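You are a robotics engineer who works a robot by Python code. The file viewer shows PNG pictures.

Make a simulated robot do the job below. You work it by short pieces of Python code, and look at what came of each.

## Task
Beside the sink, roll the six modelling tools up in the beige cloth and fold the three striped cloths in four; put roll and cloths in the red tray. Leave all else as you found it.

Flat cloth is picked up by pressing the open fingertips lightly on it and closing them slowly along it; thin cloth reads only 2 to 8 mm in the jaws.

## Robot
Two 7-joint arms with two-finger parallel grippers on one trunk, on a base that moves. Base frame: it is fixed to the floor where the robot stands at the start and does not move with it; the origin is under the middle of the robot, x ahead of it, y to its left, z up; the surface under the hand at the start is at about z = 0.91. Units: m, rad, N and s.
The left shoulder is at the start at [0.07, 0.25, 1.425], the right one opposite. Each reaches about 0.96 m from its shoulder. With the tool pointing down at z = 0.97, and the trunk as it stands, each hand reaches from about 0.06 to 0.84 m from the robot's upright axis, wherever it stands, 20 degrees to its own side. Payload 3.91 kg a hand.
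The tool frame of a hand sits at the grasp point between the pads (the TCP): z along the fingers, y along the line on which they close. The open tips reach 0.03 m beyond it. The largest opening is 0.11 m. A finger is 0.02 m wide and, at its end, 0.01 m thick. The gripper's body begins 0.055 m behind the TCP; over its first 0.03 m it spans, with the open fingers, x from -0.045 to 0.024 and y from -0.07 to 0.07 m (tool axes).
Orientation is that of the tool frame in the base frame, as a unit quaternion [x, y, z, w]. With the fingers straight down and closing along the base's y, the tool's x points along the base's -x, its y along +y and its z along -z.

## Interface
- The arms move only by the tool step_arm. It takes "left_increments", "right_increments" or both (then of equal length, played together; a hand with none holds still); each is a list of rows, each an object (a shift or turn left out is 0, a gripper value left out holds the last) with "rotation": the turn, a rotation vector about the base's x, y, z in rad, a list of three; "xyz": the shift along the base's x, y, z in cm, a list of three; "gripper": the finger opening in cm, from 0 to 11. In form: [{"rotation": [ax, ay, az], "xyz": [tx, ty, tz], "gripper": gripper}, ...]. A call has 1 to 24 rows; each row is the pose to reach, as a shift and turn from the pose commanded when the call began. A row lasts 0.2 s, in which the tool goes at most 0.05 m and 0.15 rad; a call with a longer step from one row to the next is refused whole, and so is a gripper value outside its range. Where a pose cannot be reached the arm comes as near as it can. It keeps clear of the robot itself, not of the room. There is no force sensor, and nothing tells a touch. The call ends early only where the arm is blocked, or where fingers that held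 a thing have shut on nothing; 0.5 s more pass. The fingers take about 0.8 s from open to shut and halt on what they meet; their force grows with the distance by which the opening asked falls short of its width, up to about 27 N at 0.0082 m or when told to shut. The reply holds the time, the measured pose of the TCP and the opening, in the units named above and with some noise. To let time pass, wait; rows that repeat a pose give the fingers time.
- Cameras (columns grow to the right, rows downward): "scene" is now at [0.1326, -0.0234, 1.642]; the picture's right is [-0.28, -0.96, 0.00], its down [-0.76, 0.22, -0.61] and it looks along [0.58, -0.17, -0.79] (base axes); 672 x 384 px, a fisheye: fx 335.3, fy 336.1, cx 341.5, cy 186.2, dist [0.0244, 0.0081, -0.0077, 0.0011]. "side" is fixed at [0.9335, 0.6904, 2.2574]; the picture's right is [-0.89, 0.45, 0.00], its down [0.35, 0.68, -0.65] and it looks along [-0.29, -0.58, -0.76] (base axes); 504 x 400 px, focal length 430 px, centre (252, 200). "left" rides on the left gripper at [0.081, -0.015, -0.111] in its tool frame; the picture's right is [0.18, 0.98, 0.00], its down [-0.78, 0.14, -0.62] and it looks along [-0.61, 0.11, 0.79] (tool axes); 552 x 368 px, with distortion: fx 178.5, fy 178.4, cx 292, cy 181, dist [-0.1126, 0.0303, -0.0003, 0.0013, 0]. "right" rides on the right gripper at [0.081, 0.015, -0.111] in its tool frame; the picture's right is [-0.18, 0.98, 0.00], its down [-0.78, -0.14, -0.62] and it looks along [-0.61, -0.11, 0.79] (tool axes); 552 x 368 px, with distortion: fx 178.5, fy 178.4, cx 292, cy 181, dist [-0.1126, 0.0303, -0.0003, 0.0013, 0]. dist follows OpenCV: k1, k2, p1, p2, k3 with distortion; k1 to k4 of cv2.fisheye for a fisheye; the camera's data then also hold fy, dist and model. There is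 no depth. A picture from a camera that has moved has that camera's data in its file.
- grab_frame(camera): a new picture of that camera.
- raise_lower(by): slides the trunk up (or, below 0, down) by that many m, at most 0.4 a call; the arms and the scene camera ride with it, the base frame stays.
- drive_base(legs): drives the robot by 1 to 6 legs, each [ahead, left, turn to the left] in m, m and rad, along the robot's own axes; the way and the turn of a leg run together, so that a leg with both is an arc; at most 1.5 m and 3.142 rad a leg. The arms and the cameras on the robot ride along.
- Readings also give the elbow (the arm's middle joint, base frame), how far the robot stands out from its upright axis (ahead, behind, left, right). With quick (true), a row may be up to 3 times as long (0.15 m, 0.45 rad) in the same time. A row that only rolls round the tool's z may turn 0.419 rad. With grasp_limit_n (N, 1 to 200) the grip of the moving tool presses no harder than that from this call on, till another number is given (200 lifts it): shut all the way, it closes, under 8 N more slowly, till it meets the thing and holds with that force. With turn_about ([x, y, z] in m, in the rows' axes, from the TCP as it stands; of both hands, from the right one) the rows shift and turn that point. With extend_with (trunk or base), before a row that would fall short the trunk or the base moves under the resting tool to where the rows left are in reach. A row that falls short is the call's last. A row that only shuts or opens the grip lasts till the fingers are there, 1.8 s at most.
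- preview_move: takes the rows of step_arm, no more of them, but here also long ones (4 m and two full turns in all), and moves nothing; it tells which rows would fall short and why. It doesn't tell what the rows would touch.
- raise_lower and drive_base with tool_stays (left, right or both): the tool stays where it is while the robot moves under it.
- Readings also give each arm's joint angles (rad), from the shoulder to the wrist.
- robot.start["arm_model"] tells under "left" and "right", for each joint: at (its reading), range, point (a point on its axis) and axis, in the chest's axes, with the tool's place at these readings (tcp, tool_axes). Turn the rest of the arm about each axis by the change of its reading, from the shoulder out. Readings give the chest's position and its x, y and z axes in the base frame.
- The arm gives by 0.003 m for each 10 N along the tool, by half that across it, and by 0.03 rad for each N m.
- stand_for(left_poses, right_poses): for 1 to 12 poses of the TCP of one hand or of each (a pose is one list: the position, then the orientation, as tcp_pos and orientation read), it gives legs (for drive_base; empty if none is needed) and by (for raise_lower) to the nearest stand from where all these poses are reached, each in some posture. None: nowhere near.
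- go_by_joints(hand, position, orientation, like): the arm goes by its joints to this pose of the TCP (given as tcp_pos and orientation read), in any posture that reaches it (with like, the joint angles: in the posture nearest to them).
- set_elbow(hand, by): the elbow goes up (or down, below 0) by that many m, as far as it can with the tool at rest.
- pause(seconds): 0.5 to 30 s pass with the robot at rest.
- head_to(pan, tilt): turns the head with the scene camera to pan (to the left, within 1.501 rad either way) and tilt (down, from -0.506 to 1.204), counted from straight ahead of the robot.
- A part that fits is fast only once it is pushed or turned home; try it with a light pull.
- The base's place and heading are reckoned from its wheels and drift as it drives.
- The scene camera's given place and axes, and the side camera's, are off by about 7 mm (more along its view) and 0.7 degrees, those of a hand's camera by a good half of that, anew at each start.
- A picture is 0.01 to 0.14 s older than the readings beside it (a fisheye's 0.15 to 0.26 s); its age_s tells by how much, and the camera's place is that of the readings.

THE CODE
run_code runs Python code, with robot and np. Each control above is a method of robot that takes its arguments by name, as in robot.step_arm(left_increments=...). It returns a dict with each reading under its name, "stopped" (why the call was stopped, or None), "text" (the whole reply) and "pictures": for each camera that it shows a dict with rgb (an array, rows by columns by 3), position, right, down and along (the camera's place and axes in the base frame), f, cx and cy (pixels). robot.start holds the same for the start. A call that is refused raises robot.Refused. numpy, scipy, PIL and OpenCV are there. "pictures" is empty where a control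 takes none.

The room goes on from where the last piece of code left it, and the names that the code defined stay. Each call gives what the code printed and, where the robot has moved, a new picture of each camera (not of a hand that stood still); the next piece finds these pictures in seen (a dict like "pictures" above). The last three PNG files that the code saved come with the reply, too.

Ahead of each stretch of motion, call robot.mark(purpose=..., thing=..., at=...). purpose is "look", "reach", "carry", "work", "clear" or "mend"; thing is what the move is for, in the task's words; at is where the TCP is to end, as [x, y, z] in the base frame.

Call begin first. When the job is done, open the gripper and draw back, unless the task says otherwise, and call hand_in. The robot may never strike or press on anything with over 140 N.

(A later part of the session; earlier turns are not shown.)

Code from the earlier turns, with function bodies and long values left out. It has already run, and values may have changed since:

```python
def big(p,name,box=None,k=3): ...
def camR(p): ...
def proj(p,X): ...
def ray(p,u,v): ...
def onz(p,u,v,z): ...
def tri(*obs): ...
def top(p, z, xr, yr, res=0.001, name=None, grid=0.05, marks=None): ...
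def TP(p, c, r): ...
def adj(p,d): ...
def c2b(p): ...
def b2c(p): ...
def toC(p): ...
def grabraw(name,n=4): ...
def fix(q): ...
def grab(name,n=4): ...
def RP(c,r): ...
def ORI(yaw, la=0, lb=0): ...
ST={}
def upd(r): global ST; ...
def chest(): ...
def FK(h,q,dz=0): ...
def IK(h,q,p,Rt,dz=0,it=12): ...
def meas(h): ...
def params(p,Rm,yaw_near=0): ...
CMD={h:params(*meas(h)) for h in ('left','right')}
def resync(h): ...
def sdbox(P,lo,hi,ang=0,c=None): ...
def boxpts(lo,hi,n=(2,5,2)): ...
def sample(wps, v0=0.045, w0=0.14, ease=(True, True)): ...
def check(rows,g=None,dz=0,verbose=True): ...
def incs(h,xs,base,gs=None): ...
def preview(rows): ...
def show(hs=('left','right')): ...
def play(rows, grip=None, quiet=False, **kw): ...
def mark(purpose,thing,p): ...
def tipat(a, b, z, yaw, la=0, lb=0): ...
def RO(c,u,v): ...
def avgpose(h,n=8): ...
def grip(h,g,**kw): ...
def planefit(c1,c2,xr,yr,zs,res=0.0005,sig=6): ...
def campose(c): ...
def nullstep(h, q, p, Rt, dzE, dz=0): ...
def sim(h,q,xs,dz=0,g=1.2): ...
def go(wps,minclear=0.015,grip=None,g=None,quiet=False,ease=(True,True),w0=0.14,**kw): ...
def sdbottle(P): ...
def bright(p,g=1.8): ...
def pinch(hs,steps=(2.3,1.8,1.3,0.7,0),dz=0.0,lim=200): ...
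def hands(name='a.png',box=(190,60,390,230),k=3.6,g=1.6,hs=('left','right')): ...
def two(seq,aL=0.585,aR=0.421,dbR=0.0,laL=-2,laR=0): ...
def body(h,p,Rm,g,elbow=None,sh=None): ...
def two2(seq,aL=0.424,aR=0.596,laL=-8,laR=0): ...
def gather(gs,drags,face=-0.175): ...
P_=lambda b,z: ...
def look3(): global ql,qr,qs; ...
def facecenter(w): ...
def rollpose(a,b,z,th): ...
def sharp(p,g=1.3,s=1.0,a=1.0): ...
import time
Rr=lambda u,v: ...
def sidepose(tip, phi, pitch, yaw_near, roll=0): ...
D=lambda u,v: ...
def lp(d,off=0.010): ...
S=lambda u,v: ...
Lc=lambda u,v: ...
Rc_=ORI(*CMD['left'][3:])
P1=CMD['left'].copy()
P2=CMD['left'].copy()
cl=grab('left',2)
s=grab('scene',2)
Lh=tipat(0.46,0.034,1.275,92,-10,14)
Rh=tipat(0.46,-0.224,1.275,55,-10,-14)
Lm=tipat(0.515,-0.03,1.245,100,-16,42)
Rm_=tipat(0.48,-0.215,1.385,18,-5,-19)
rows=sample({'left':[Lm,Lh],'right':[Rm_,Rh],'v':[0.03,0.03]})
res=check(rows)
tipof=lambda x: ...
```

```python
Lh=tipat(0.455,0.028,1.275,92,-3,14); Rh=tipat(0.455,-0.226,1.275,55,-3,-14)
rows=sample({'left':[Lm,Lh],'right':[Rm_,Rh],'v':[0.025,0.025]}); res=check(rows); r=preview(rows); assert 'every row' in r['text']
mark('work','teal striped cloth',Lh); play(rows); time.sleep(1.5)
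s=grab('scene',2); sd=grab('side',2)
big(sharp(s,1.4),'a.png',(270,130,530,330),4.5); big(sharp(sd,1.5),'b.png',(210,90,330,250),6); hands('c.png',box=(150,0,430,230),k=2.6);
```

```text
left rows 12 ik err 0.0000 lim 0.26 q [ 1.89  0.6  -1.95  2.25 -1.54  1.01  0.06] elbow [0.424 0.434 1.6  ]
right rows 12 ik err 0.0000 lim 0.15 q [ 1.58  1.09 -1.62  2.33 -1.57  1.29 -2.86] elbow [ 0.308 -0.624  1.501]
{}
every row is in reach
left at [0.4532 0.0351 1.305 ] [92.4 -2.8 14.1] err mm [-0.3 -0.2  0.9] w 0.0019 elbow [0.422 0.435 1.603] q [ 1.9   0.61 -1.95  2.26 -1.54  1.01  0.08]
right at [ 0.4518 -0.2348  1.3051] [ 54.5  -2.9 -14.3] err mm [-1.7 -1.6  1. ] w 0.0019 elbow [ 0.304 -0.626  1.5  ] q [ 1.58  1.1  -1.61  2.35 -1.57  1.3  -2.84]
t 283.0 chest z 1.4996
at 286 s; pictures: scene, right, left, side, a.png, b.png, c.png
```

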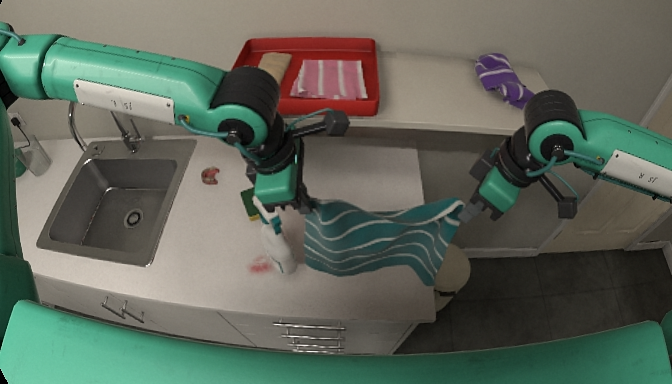

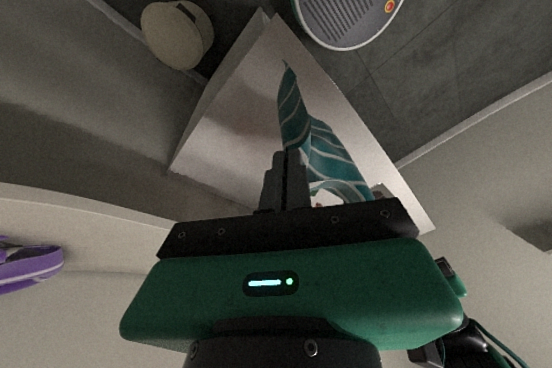

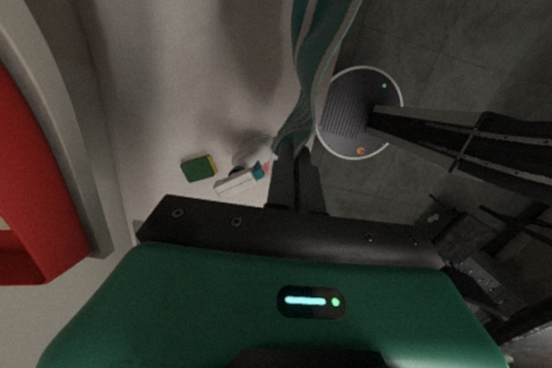

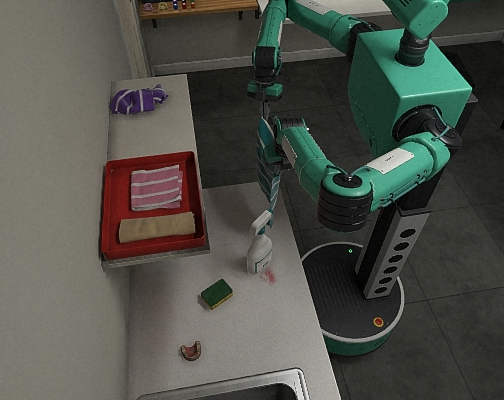

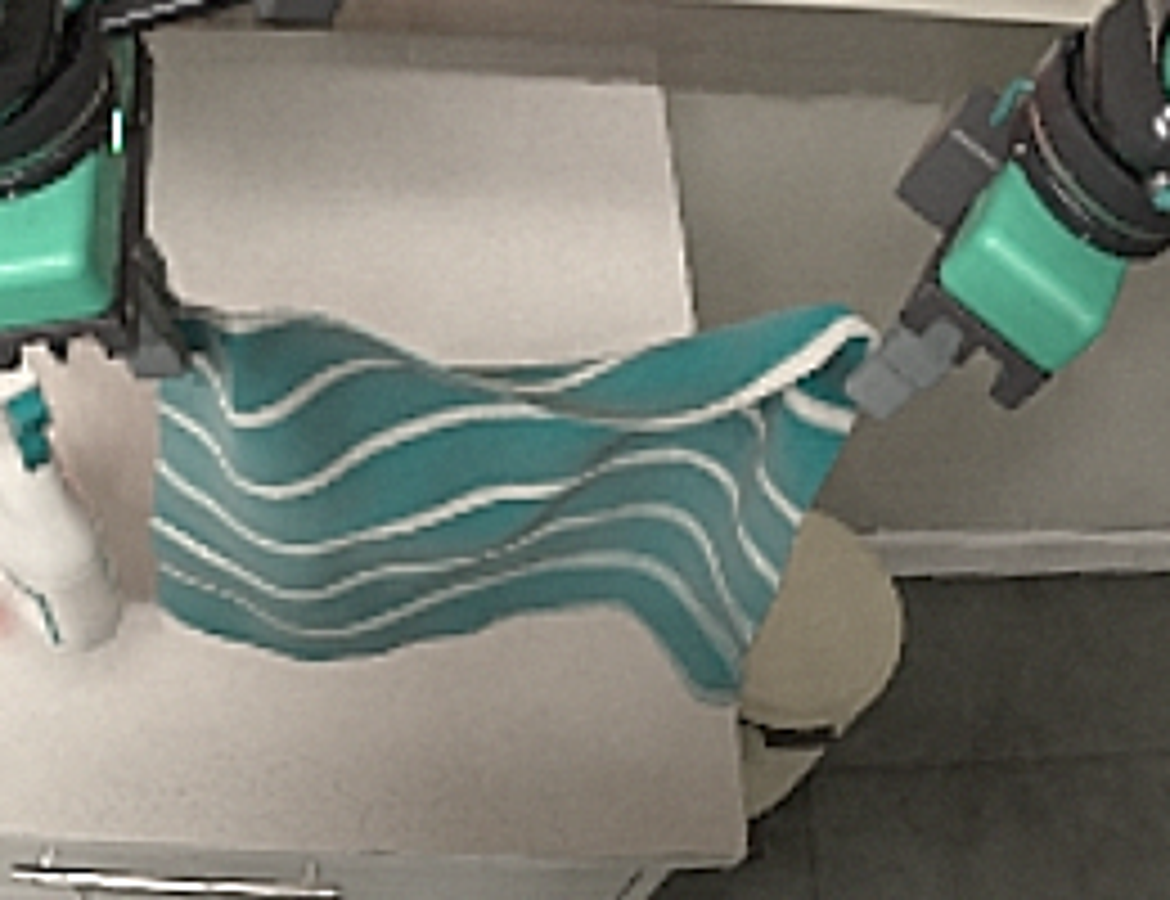

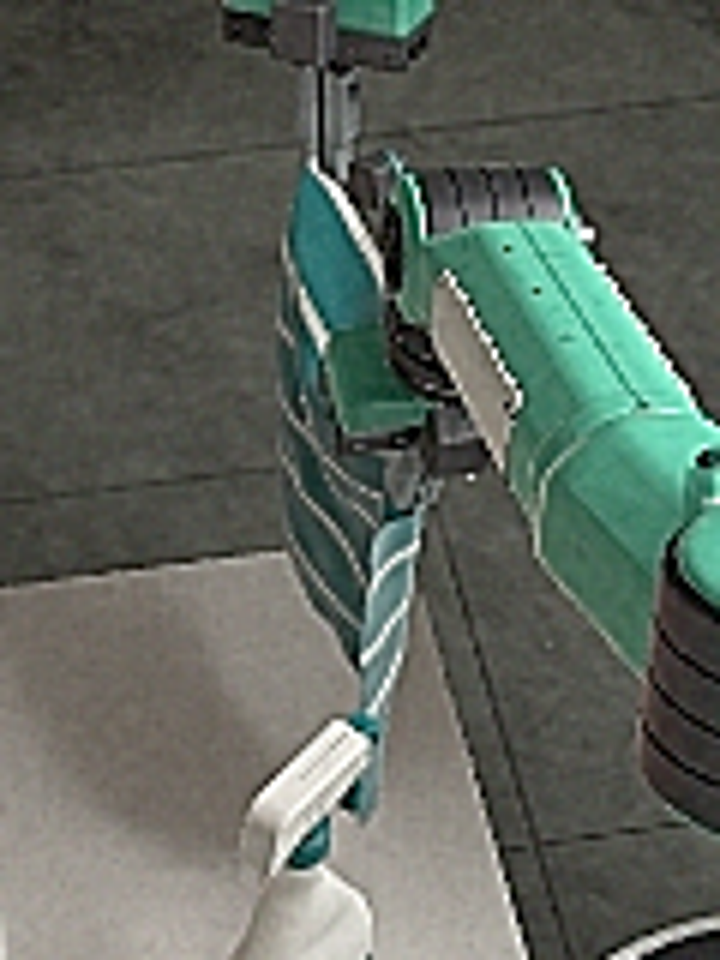

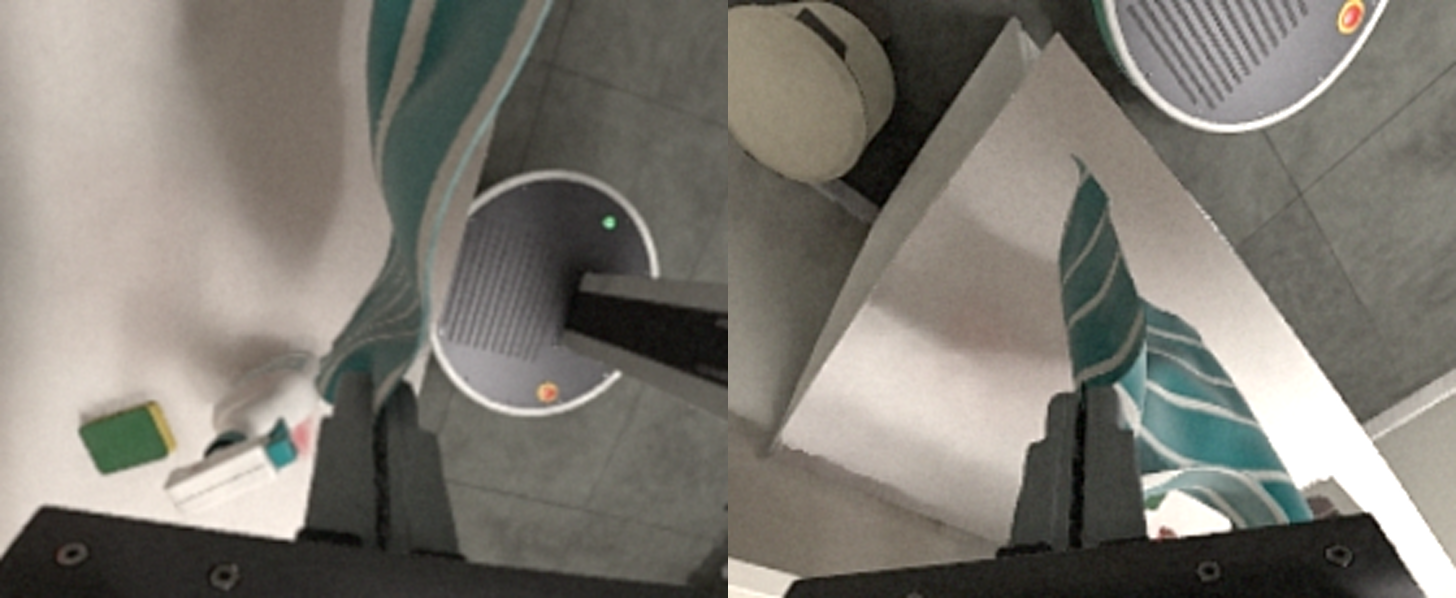

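```python
s=grab('scene',4); sd=grab('side',4); cr=grab('right',4); cl=grab('left',4)
big(sharp(s,1.4),'a.png',(290,180,490,300),7); big(sharp(cr,1.8),'b.png',(240,40,400,220),6); big(sharp(cl,2.2),'c.png',(230,0,390,180),6)
```

```text
at 286 s; pictures: a.png, b.png, c.png
```

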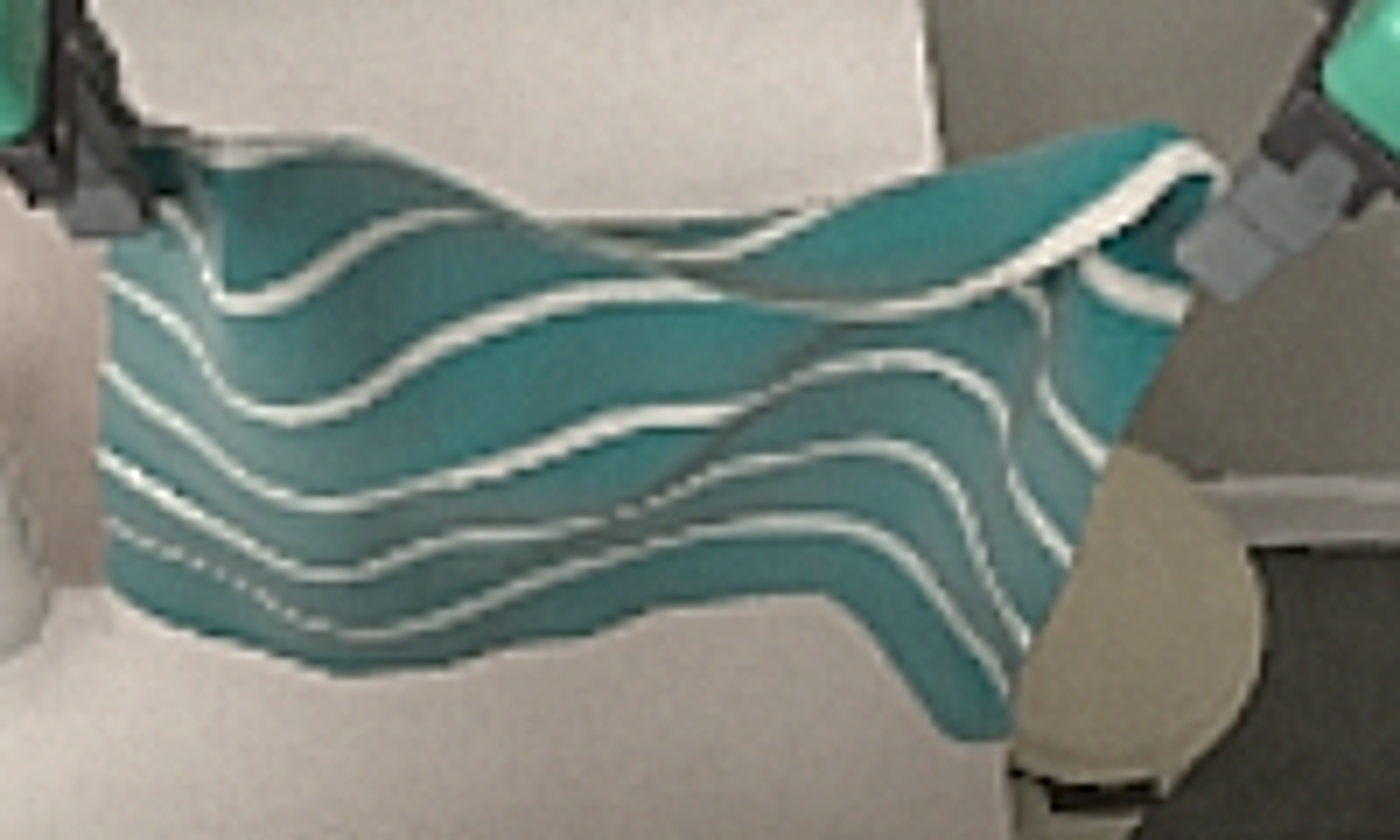

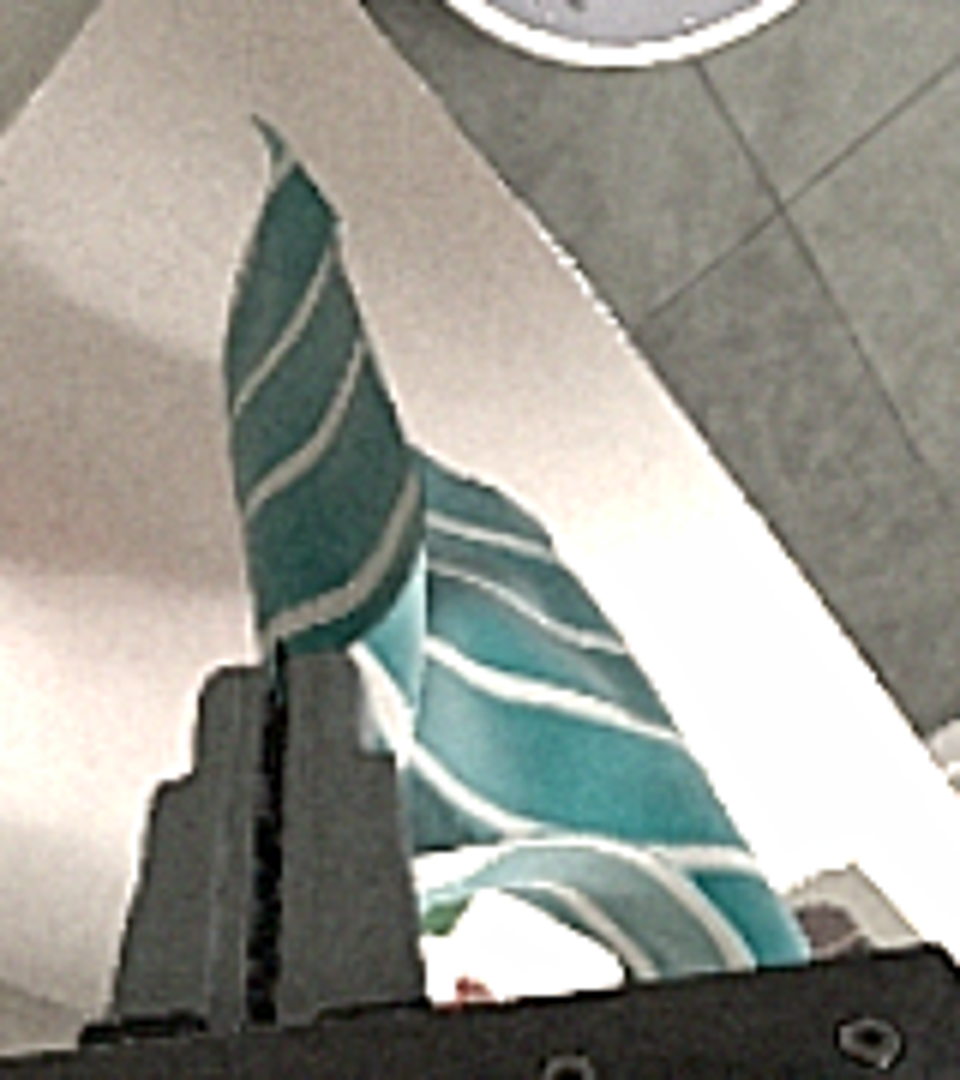

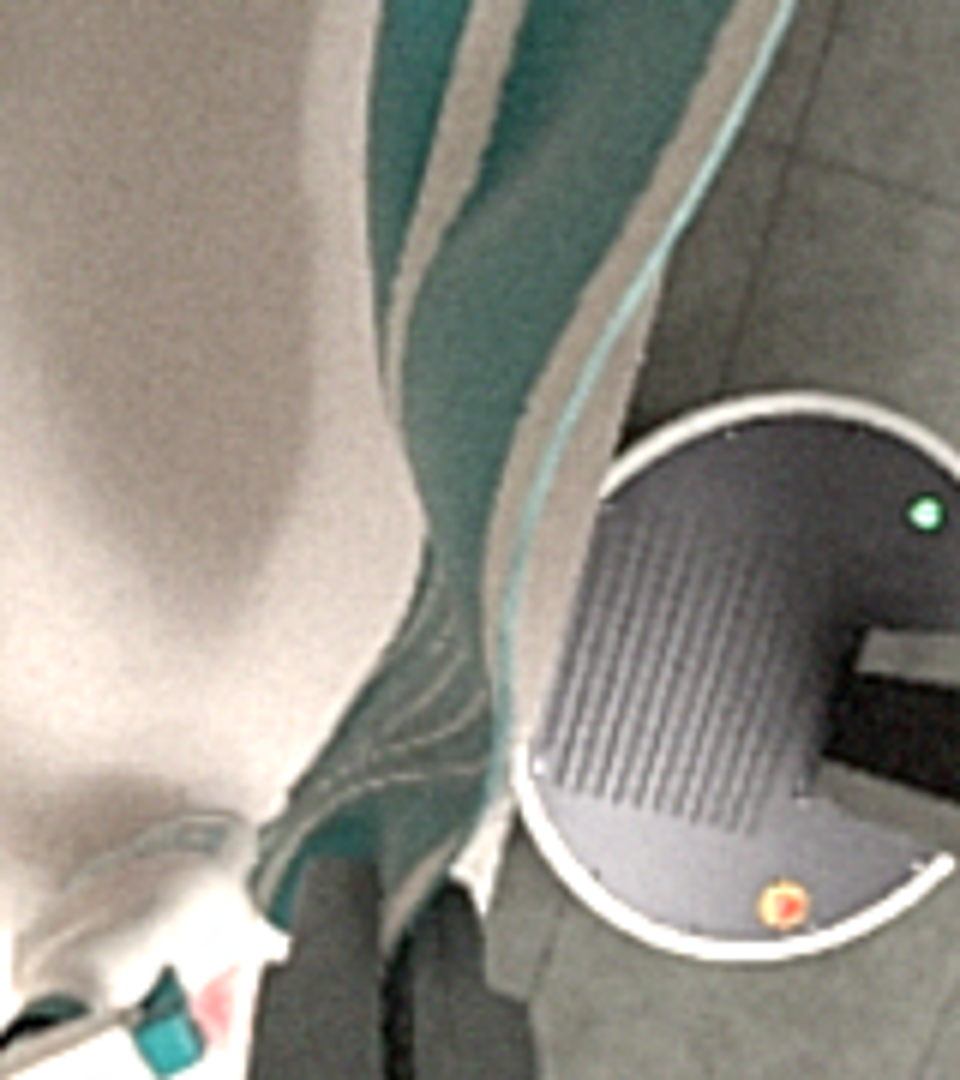

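```python
S=lambda u,v:(s,290+u/7-0.43,180+v/7-0.43); Rr=lambda u,v:(cr,240+u/6-0.42,40+v/6-0.42); Lc=lambda u,v:(cl,230+u/6-0.42,v/6-0.42)
print('BR',tri(S(1015,740),Rr(252,117)))
print('BL',tri(S(106,585),Lc(288,800)), 'on a=.47',[onz(s,290+106/7,180+585/7,z).round(3) for z in (0.98,1.0)])
print('s2 R',tri(S(1187,305),Rr(262,645)),'s3 R',tri(S(1105,460),Rr(243,515)),'s4 R',tri(S(1072,560),Rr(235,410)))
for u,v in ((200,150),(350,145),(500,205),(700,275),(850,312),(1000,275),(1180,155)):
    d=ray(s,290+u/7,180+v/7); print([ (s['position']+d*(z-s['position'][2])/d[2]).round(3) for z in (1.26,1.29)])
```

```text
BR (array([ 0.4223, -0.2314,  1.0424]), [0.0045, 0.0045])
BL (array([0.4819, 0.0572, 1.0048]), [0.0014, 0.0014]) on a=.47 [array([0.492, 0.058, 0.98 ]), array([0.483, 0.055, 1.   ])]
s2 R (array([ 0.453 , -0.2267,  1.2542]), [0.0049, 0.0049]) s3 R (array([ 0.4509, -0.2201,  1.1963]), [0.0135, 0.0135]) s4 R (array([ 0.4458, -0.2208,  1.1529]), [0.0164, 0.0164])
[array([0.48 , 0.011, 1.26 ]), array([0.459, 0.008, 1.29 ])]
[array([ 0.483, -0.025,  1.26 ]), array([ 0.462, -0.025,  1.29 ])]
[array([ 0.467, -0.06 ,  1.26 ]), array([ 0.447, -0.059,  1.29 ])]
[array([ 0.449, -0.107,  1.26 ]), array([ 0.43 , -0.102,  1.29 ])]
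[array([ 0.44 , -0.141,  1.26 ]), array([ 0.422, -0.134,  1.29 ])]
[array([ 0.451, -0.179,  1.26 ]), array([ 0.432, -0.169,  1.29 ])]
[array([ 0.486, -0.23 ,  1.26 ]), array([ 0.465, -0.217,  1.29 ])]
at 286 s; pictures: none, as the robot has not moved
```

```python
bL,bR=0.034,-0.236
def two(a,z,laL,laR,lbL=10,lbR=-6,yL=90,yR=55,dzR=0.012,daR=0.0):
    return tipat(a,bL,z,yL,laL,lbL),tipat(a+daR,bR,z+dzR,yR,laR,lbR)
W=[two(0.39,1.25,5,6,14,-12),two(0.345,1.20,12,14,14,-12),two(0.345,1.15,12,14,12,-10),two(0.42,1.115,5,6),two(0.51,1.075,-3,-3,6,-3),two(0.60,1.025,-10,-10,3,0,yR=45)]
rows=sample({'left':[w[0] for w in W],'right':[w[1] for w in W],'v':[0.025]*6}); res=check(rows); print(res['arms'],len(rows['k'])); r=preview(rows)
tipof=lambda x:x[:3]+0.03*ORI(*x[3:])[:,2]
print([round(float(np.linalg.norm(tipof(a)-tipof(b))),3) for a,b in zip(rows['left'],rows['right'])])
```

```text
left rows 20 ik err 0.0002 lim 0.15 q [ 1.51  0.31 -2.2   1.63 -1.9   0.85 -0.07] elbow [0.483 0.331 1.465]
right rows 20 ik err 0.0002 lim 0.07 q [ 1.23  0.74 -1.77  1.76 -2.09  1.13 -2.75] elbow [ 0.392 -0.535  1.393]
{('left', 'bottle'): (-0.005, 'body', 13), ('right', 'shelf'): (0.046, 'body', 19)}
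(0.088, 'cam', 'body', 19) 20
every row is in reach
[0.258, 0.265, 0.27, 0.27, 0.27, 0.27, 0.27, 0.27, 0.27, 0.27, 0.27, 0.27, 0.27, 0.27, 0.27, 0.27, 0.27, 0.27, 0.27, 0.27]
at 286 s; pictures: scene, side
```

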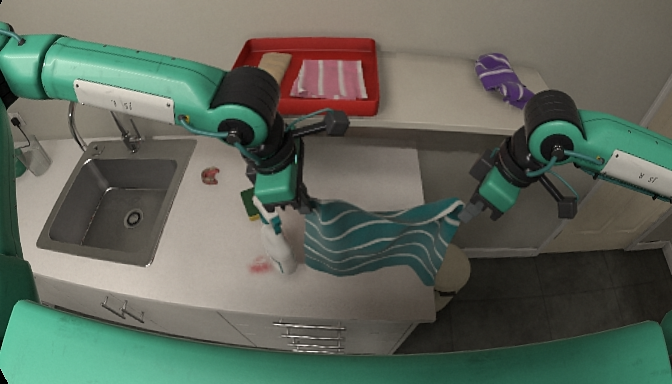

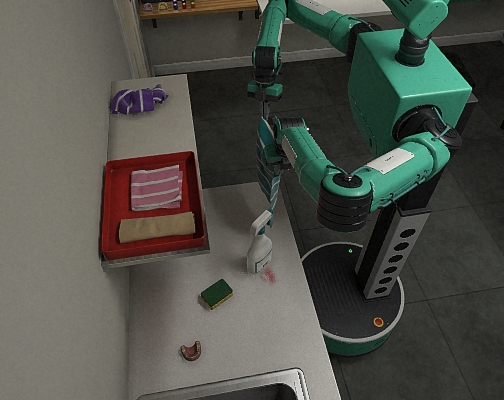

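```python
q0=np.array(ST['left_joint angles'])
path=[(0.345,1.15,12),(0.42,1.115,0),(0.47,1.095,-6),(0.51,1.075,-10),(0.56,1.045,-13),(0.61,1.02,-15),(0.58,1.04,-17),(0.54,1.04,-20),(0.50,1.015,-22),(0.46,0.975,-23),(0.43,0.945,-24),(0.41,0.93,-25)]
for b in (0.034,0.026):
  for yaw in (90,):
    for lb in (0,-6,-12):
        xs=[]
        for i in range(len(path)-1):
            for f in (0,0.5):
                a,z,la=np.array(path[i])*(1-f)+np.array(path[i+1])*f; xs.append(tipat(a,b,z,yaw,la,lb))
        print(b,yaw,lb,sim('left',q0,xs,g=0.3)[1:])
```

```text
0.034 90 0 (array([0.465, 0.301, 1.355]), {'bottle': (np.float64(0.005), 'wrist', 13), 'shelf': (np.float64(0.067), 'body', 10)}, np.float64(0.0))
0.034 90 -6 (array([0.473, 0.269, 1.362]), {'bottle': (np.float64(0.015), 'body', 14), 'shelf': (np.float64(0.066), 'body', 10)}, np.float64(0.0))
0.034 90 -12 (array([0.477, 0.236, 1.367]), {'bottle': (np.float64(0.023), 'body', 11), 'shelf': (np.float64(0.065), 'body', 10)}, np.float64(0.0))
0.026 90 0 (array([0.467, 0.292, 1.356]), {'bottle': (np.float64(0.012), 'wrist', 13), 'shelf': (np.float64(0.067), 'body', 10)}, np.float64(0.0))
0.026 90 -6 (array([0.474, 0.259, 1.362]), {'bottle': (np.float64(0.022), 'body', 11), 'shelf': (np.float64(0.066), 'body', 10)}, np.float64(0.0))
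0.026 90 -12 (array([0.478, 0.227, 1.368]), {'bottle': (np.float64(0.031), 'body', 11), 'shelf': (np.float64(0.065), 'body', 10)}, np.float64(0.0))
at 286 s; pictures: none, as the robot has not moved
```

```python
bL,bR=0.028,-0.241
W=[two(0.39,1.25,5,6,10,-12),two(0.345,1.20,12,14,5,-12),two(0.345,1.155,12,14,0,-10),two(0.42,1.12,0,5,-8,-10),two(0.51,1.078,-10,-4,-10,-10),two(0.59,1.035,-14,-10,-10,-10,yR=45)]
rows=sample({'left':[w[0] for w in W],'right':[w[1] for w in W],'v':[0.025]*6}); res=check(rows); print(res['arms'],len(rows['k'])); r=preview(rows)
assert 'every row' in r['text'] and res[('left','bottle')][0]>0.02
mark('work','teal striped cloth',W[-1][0]); play(rows)
s=grab('scene',3); sd=grab('side',3)
top(sharp(s,1.4),0.917,(0.33,0.70),(-0.32,0.12),0.0005,'a.png',0.02); big(sharp(sd,1.5),'b.png',(200,130,310,270),7)
```

```text
left rows 19 ik err 0.0001 lim 0.19 q [ 1.58  0.15 -2.29  1.64 -1.92  1.04  0.11] elbow [0.498 0.267 1.489]
right rows 19 ik err 0.0001 lim 0.07 q [ 1.18  0.86 -1.7   1.8  -2.01  0.99 -2.86] elbow [ 0.359 -0.567  1.391]
{('left', 'bottle'): (0.027, 'body', 18)}
(0.07, 'cam', 'body', 18) 19
every row is in reach
left at [0.583  0.0235 1.0642] [ 90.  -13.6 -10.2] err mm [0.2 0.6 0.5] w 0.0019 elbow [0.494 0.289 1.466] q [ 1.52  0.21 -2.19  1.66 -1.98  1.13  0.08]
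right at [ 0.5832 -0.2479  1.0772] [ 44.8  -9.7 -10.2] err mm [-1.7 -1.8  1.1] w 0.0019 elbow [ 0.364 -0.569  1.408] q [ 1.25  0.86 -1.79  1.83 -1.99  0.95 -2.82]
t 290.7 chest z 1.499
at 291 s; pictures: scene, right, left, side, a.png, b.png
```

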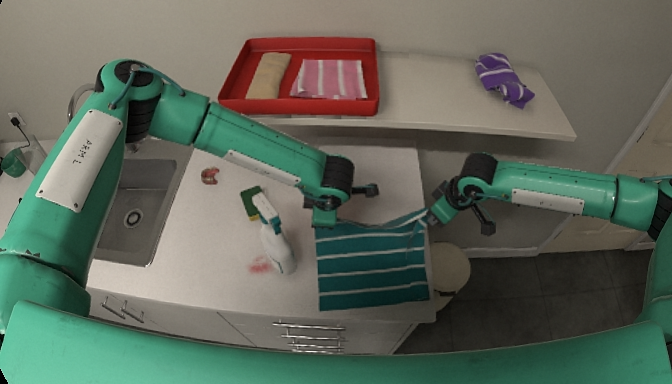

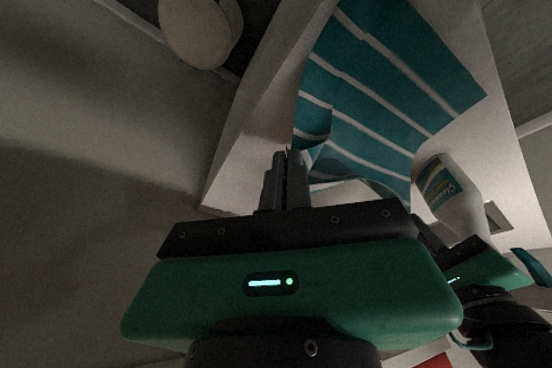

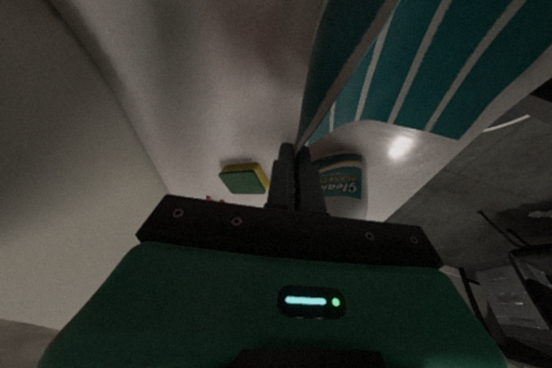

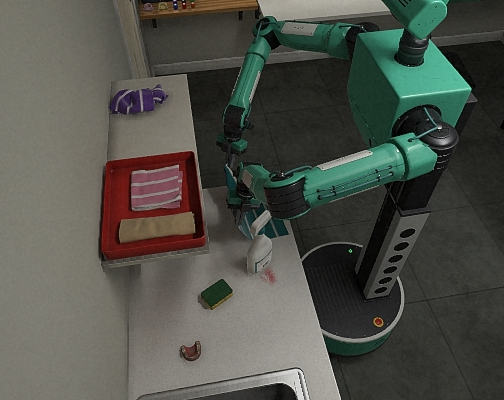

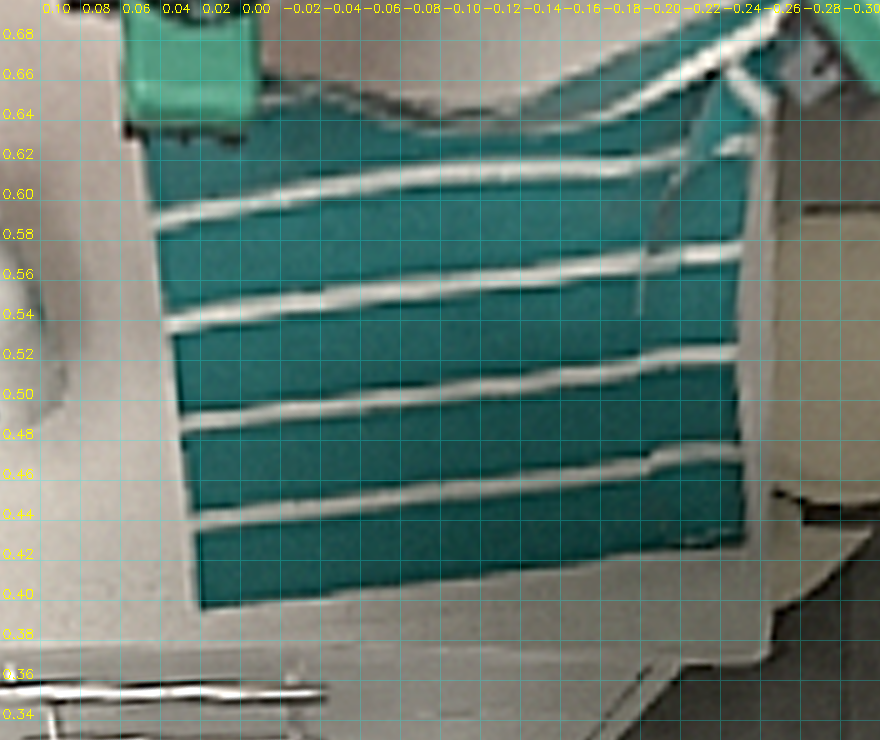

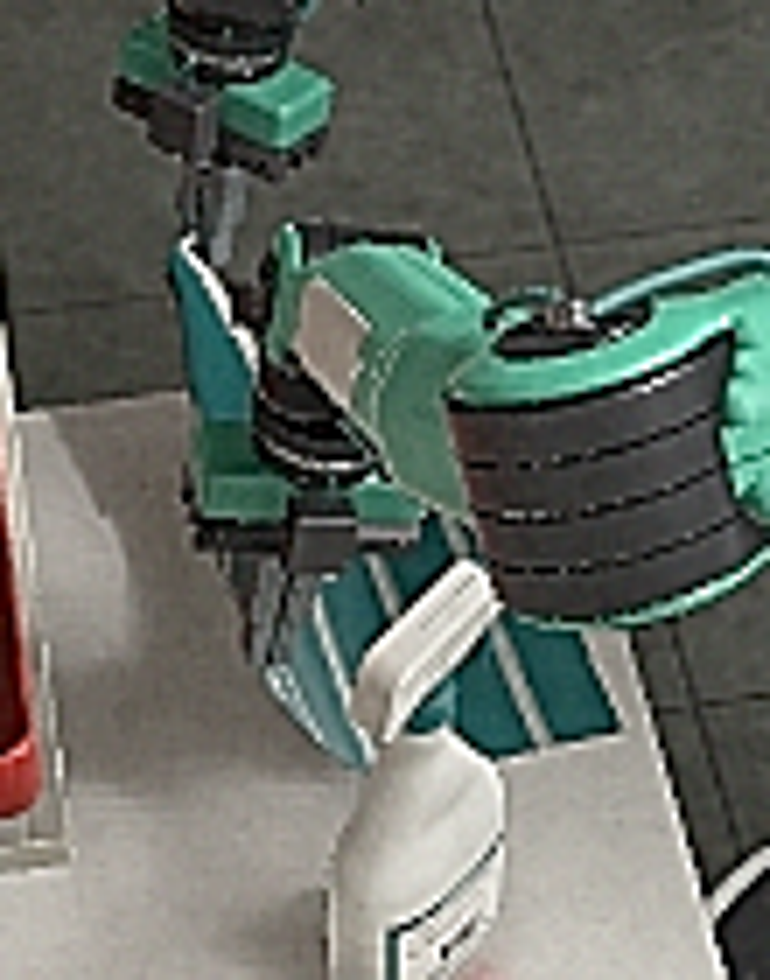

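```python
cr=grab('right',6); cl=grab('left',6); s=grab('scene',8)
big(sharp(cr,2.0),'a.png',(270,0,500,210),5.5); big(sharp(s,1.8),'b.png',(370,195,450,310),9); top(sharp(cr,2.0),0.915,(0.36,0.64),(-0.30,0.08),0.0004,'c.png',0.02);
```

```text
at 291 s; pictures: a.png, b.png, c.png
```

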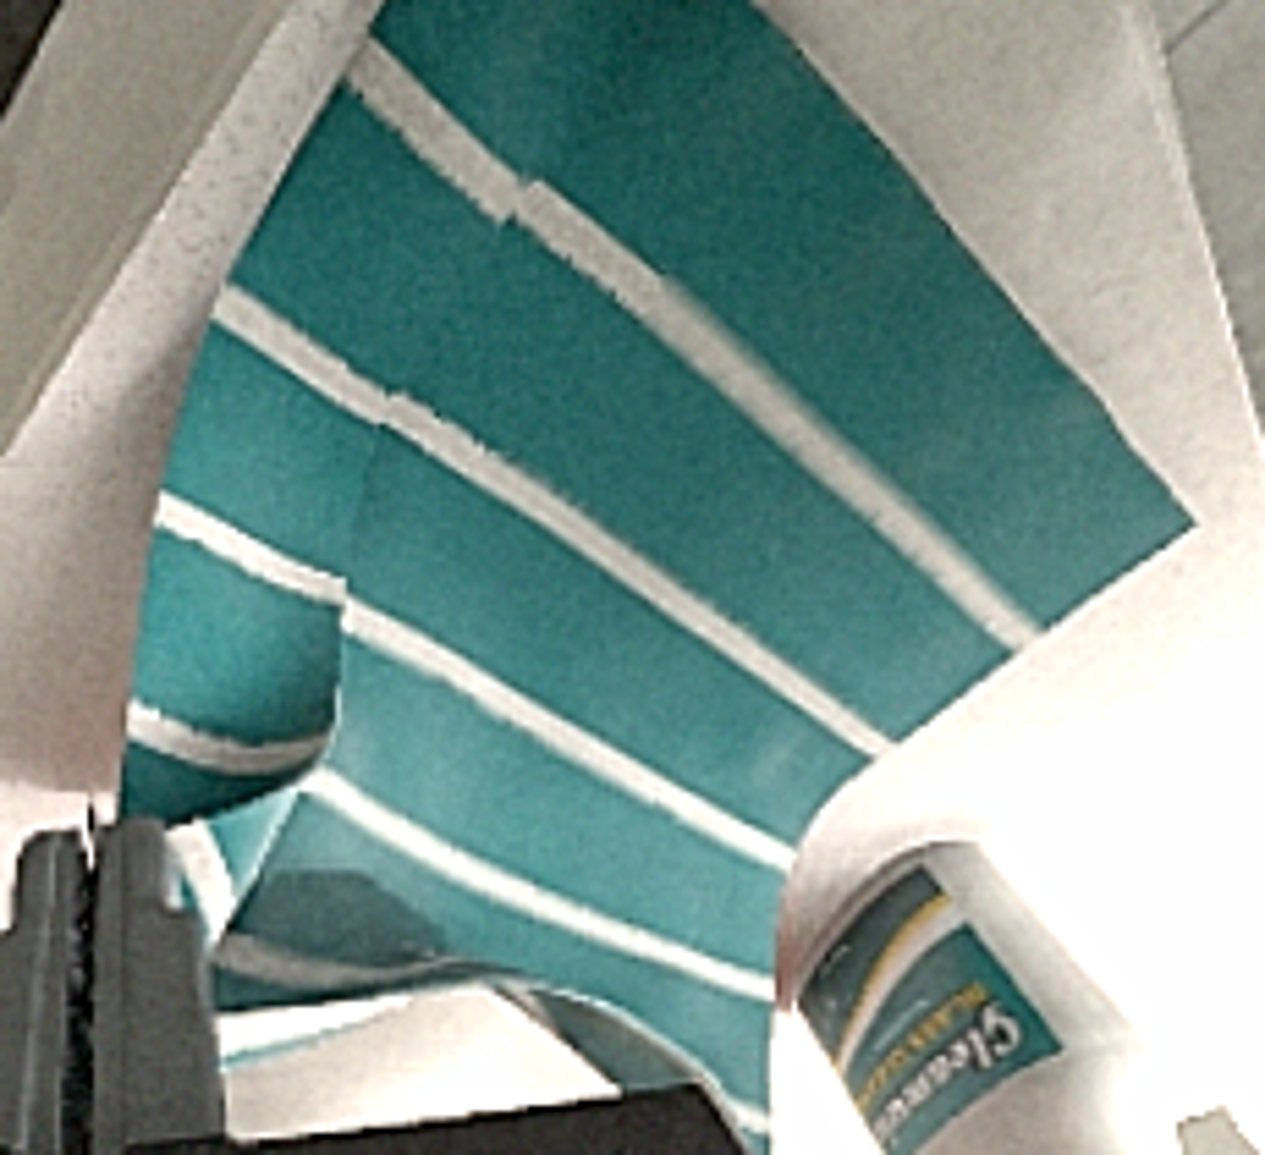

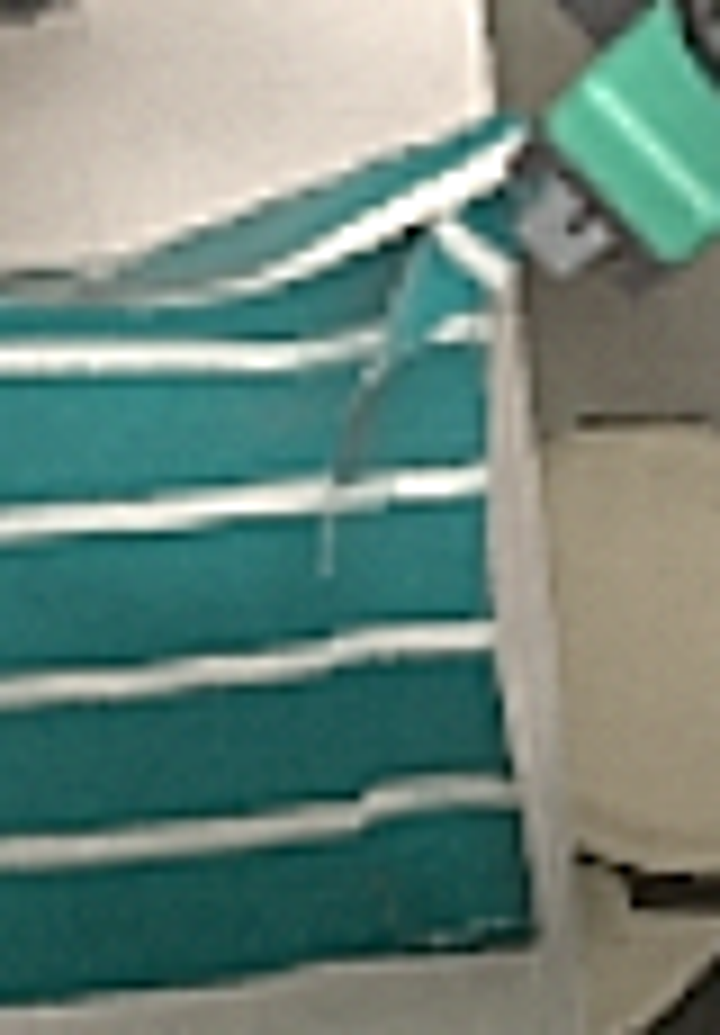

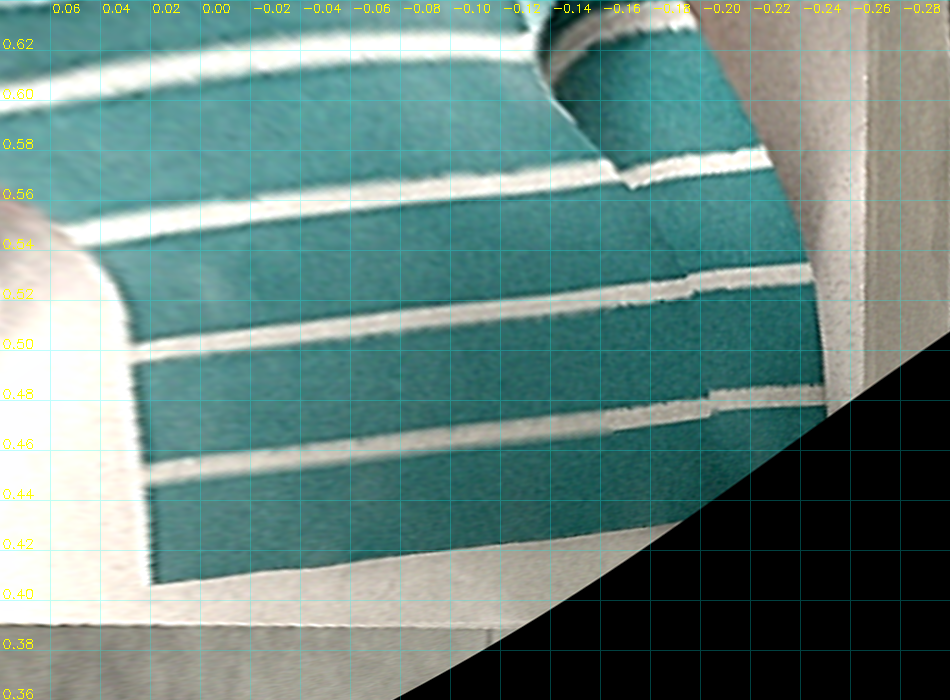

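```python
Ls=[tipat(0.575,0.026,1.025,90,-16,-11),tipat(0.53,0.022,1.018,91,-20,-11),tipat(0.485,0.017,0.995,93,-23,-9),tipat(0.45,0.013,0.965,95,-25,-6),tipat(0.428,0.011,0.942,96,-26,-3)]
Rs=[tipat(0.595,-0.243,1.03,44,-10,-10),tipat(0.56,-0.246,1.022,42,-9,-9),tipat(0.515,-0.251,1.0,40,-7,-7),tipat(0.477,-0.255,0.968,39,-5,-4),tipat(0.452,-0.256,0.942,38,-3,-2)]
rows=sample({'left':Ls,'right':Rs,'v':[0.022]*5}); res=check(rows); print(res['arms'],len(rows['k'])); r=preview(rows)
print([round(float(np.linalg.norm(tipof(a)-tipof(b))),3) for a,b in zip(rows['left'],rows['right'])])
```

```text
left rows 11 ik err 0.0000 lim 0.21 q [ 1.23  0.16 -2.34  1.9  -2.65  1.3   0.79] elbow [0.47  0.27  1.352]
right rows 11 ik err 0.0001 lim 0.17 q [ 1.    0.85 -1.84  1.91 -2.28  1.04 -2.5 ] elbow [ 0.335 -0.568  1.344]
{('left', 'bottle'): (0.03, 'body', 0)}
(0.068, 'cam', 'body', 0) 11
every row is in reach
[0.269, 0.27, 0.27, 0.27, 0.27, 0.27, 0.27, 0.27, 0.269, 0.268, 0.268]
at 291 s; pictures: scene, side
```

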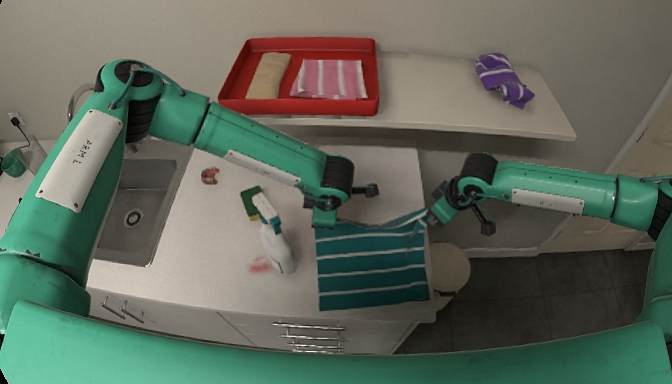

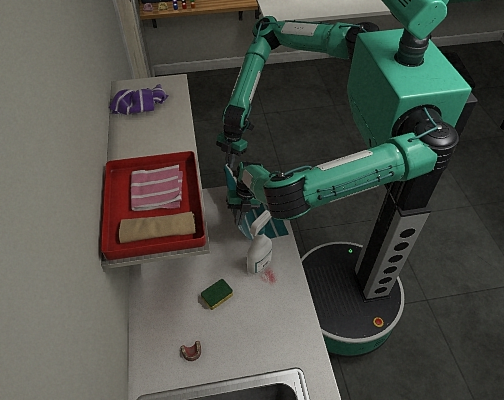

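```python
mark('work','teal striped cloth',Ls[-1]); play(rows)
s=grab('scene',4); cr=grab('right',4); cl=grab('left',4)
top(sharp(s,1.6),0.919,(0.36,0.64),(-0.32,0.08),0.0004,'a.png',0.02); top(sharp(cr,2.0),0.917,(0.36,0.64),(-0.32,0.08),0.0004,'b.png',0.02); big(sharp(cl,2.2),'c.png',(130,0,450,220),3.5)
```

```text
left at [0.4148 0.0106 0.9699] [ 96.1 -25.8  -2.9] err mm [-0.   1.1  1. ] w 0.0019 elbow [0.47  0.269 1.356] q [ 1.24  0.15 -2.35  1.91 -2.65  1.3   0.8 ]
right at [ 0.4485 -0.2584  0.9728] [37.8 -2.9 -2.1] err mm [-1.9 -1.3  0.9] w 0.0019 elbow [ 0.337 -0.569  1.351] q [ 1.02  0.86 -1.88  1.93 -2.28  1.03 -2.47]
t 293.5 chest z 1.5001
at 294 s; pictures: scene, right, left, side, a.png, b.png, c.png
```

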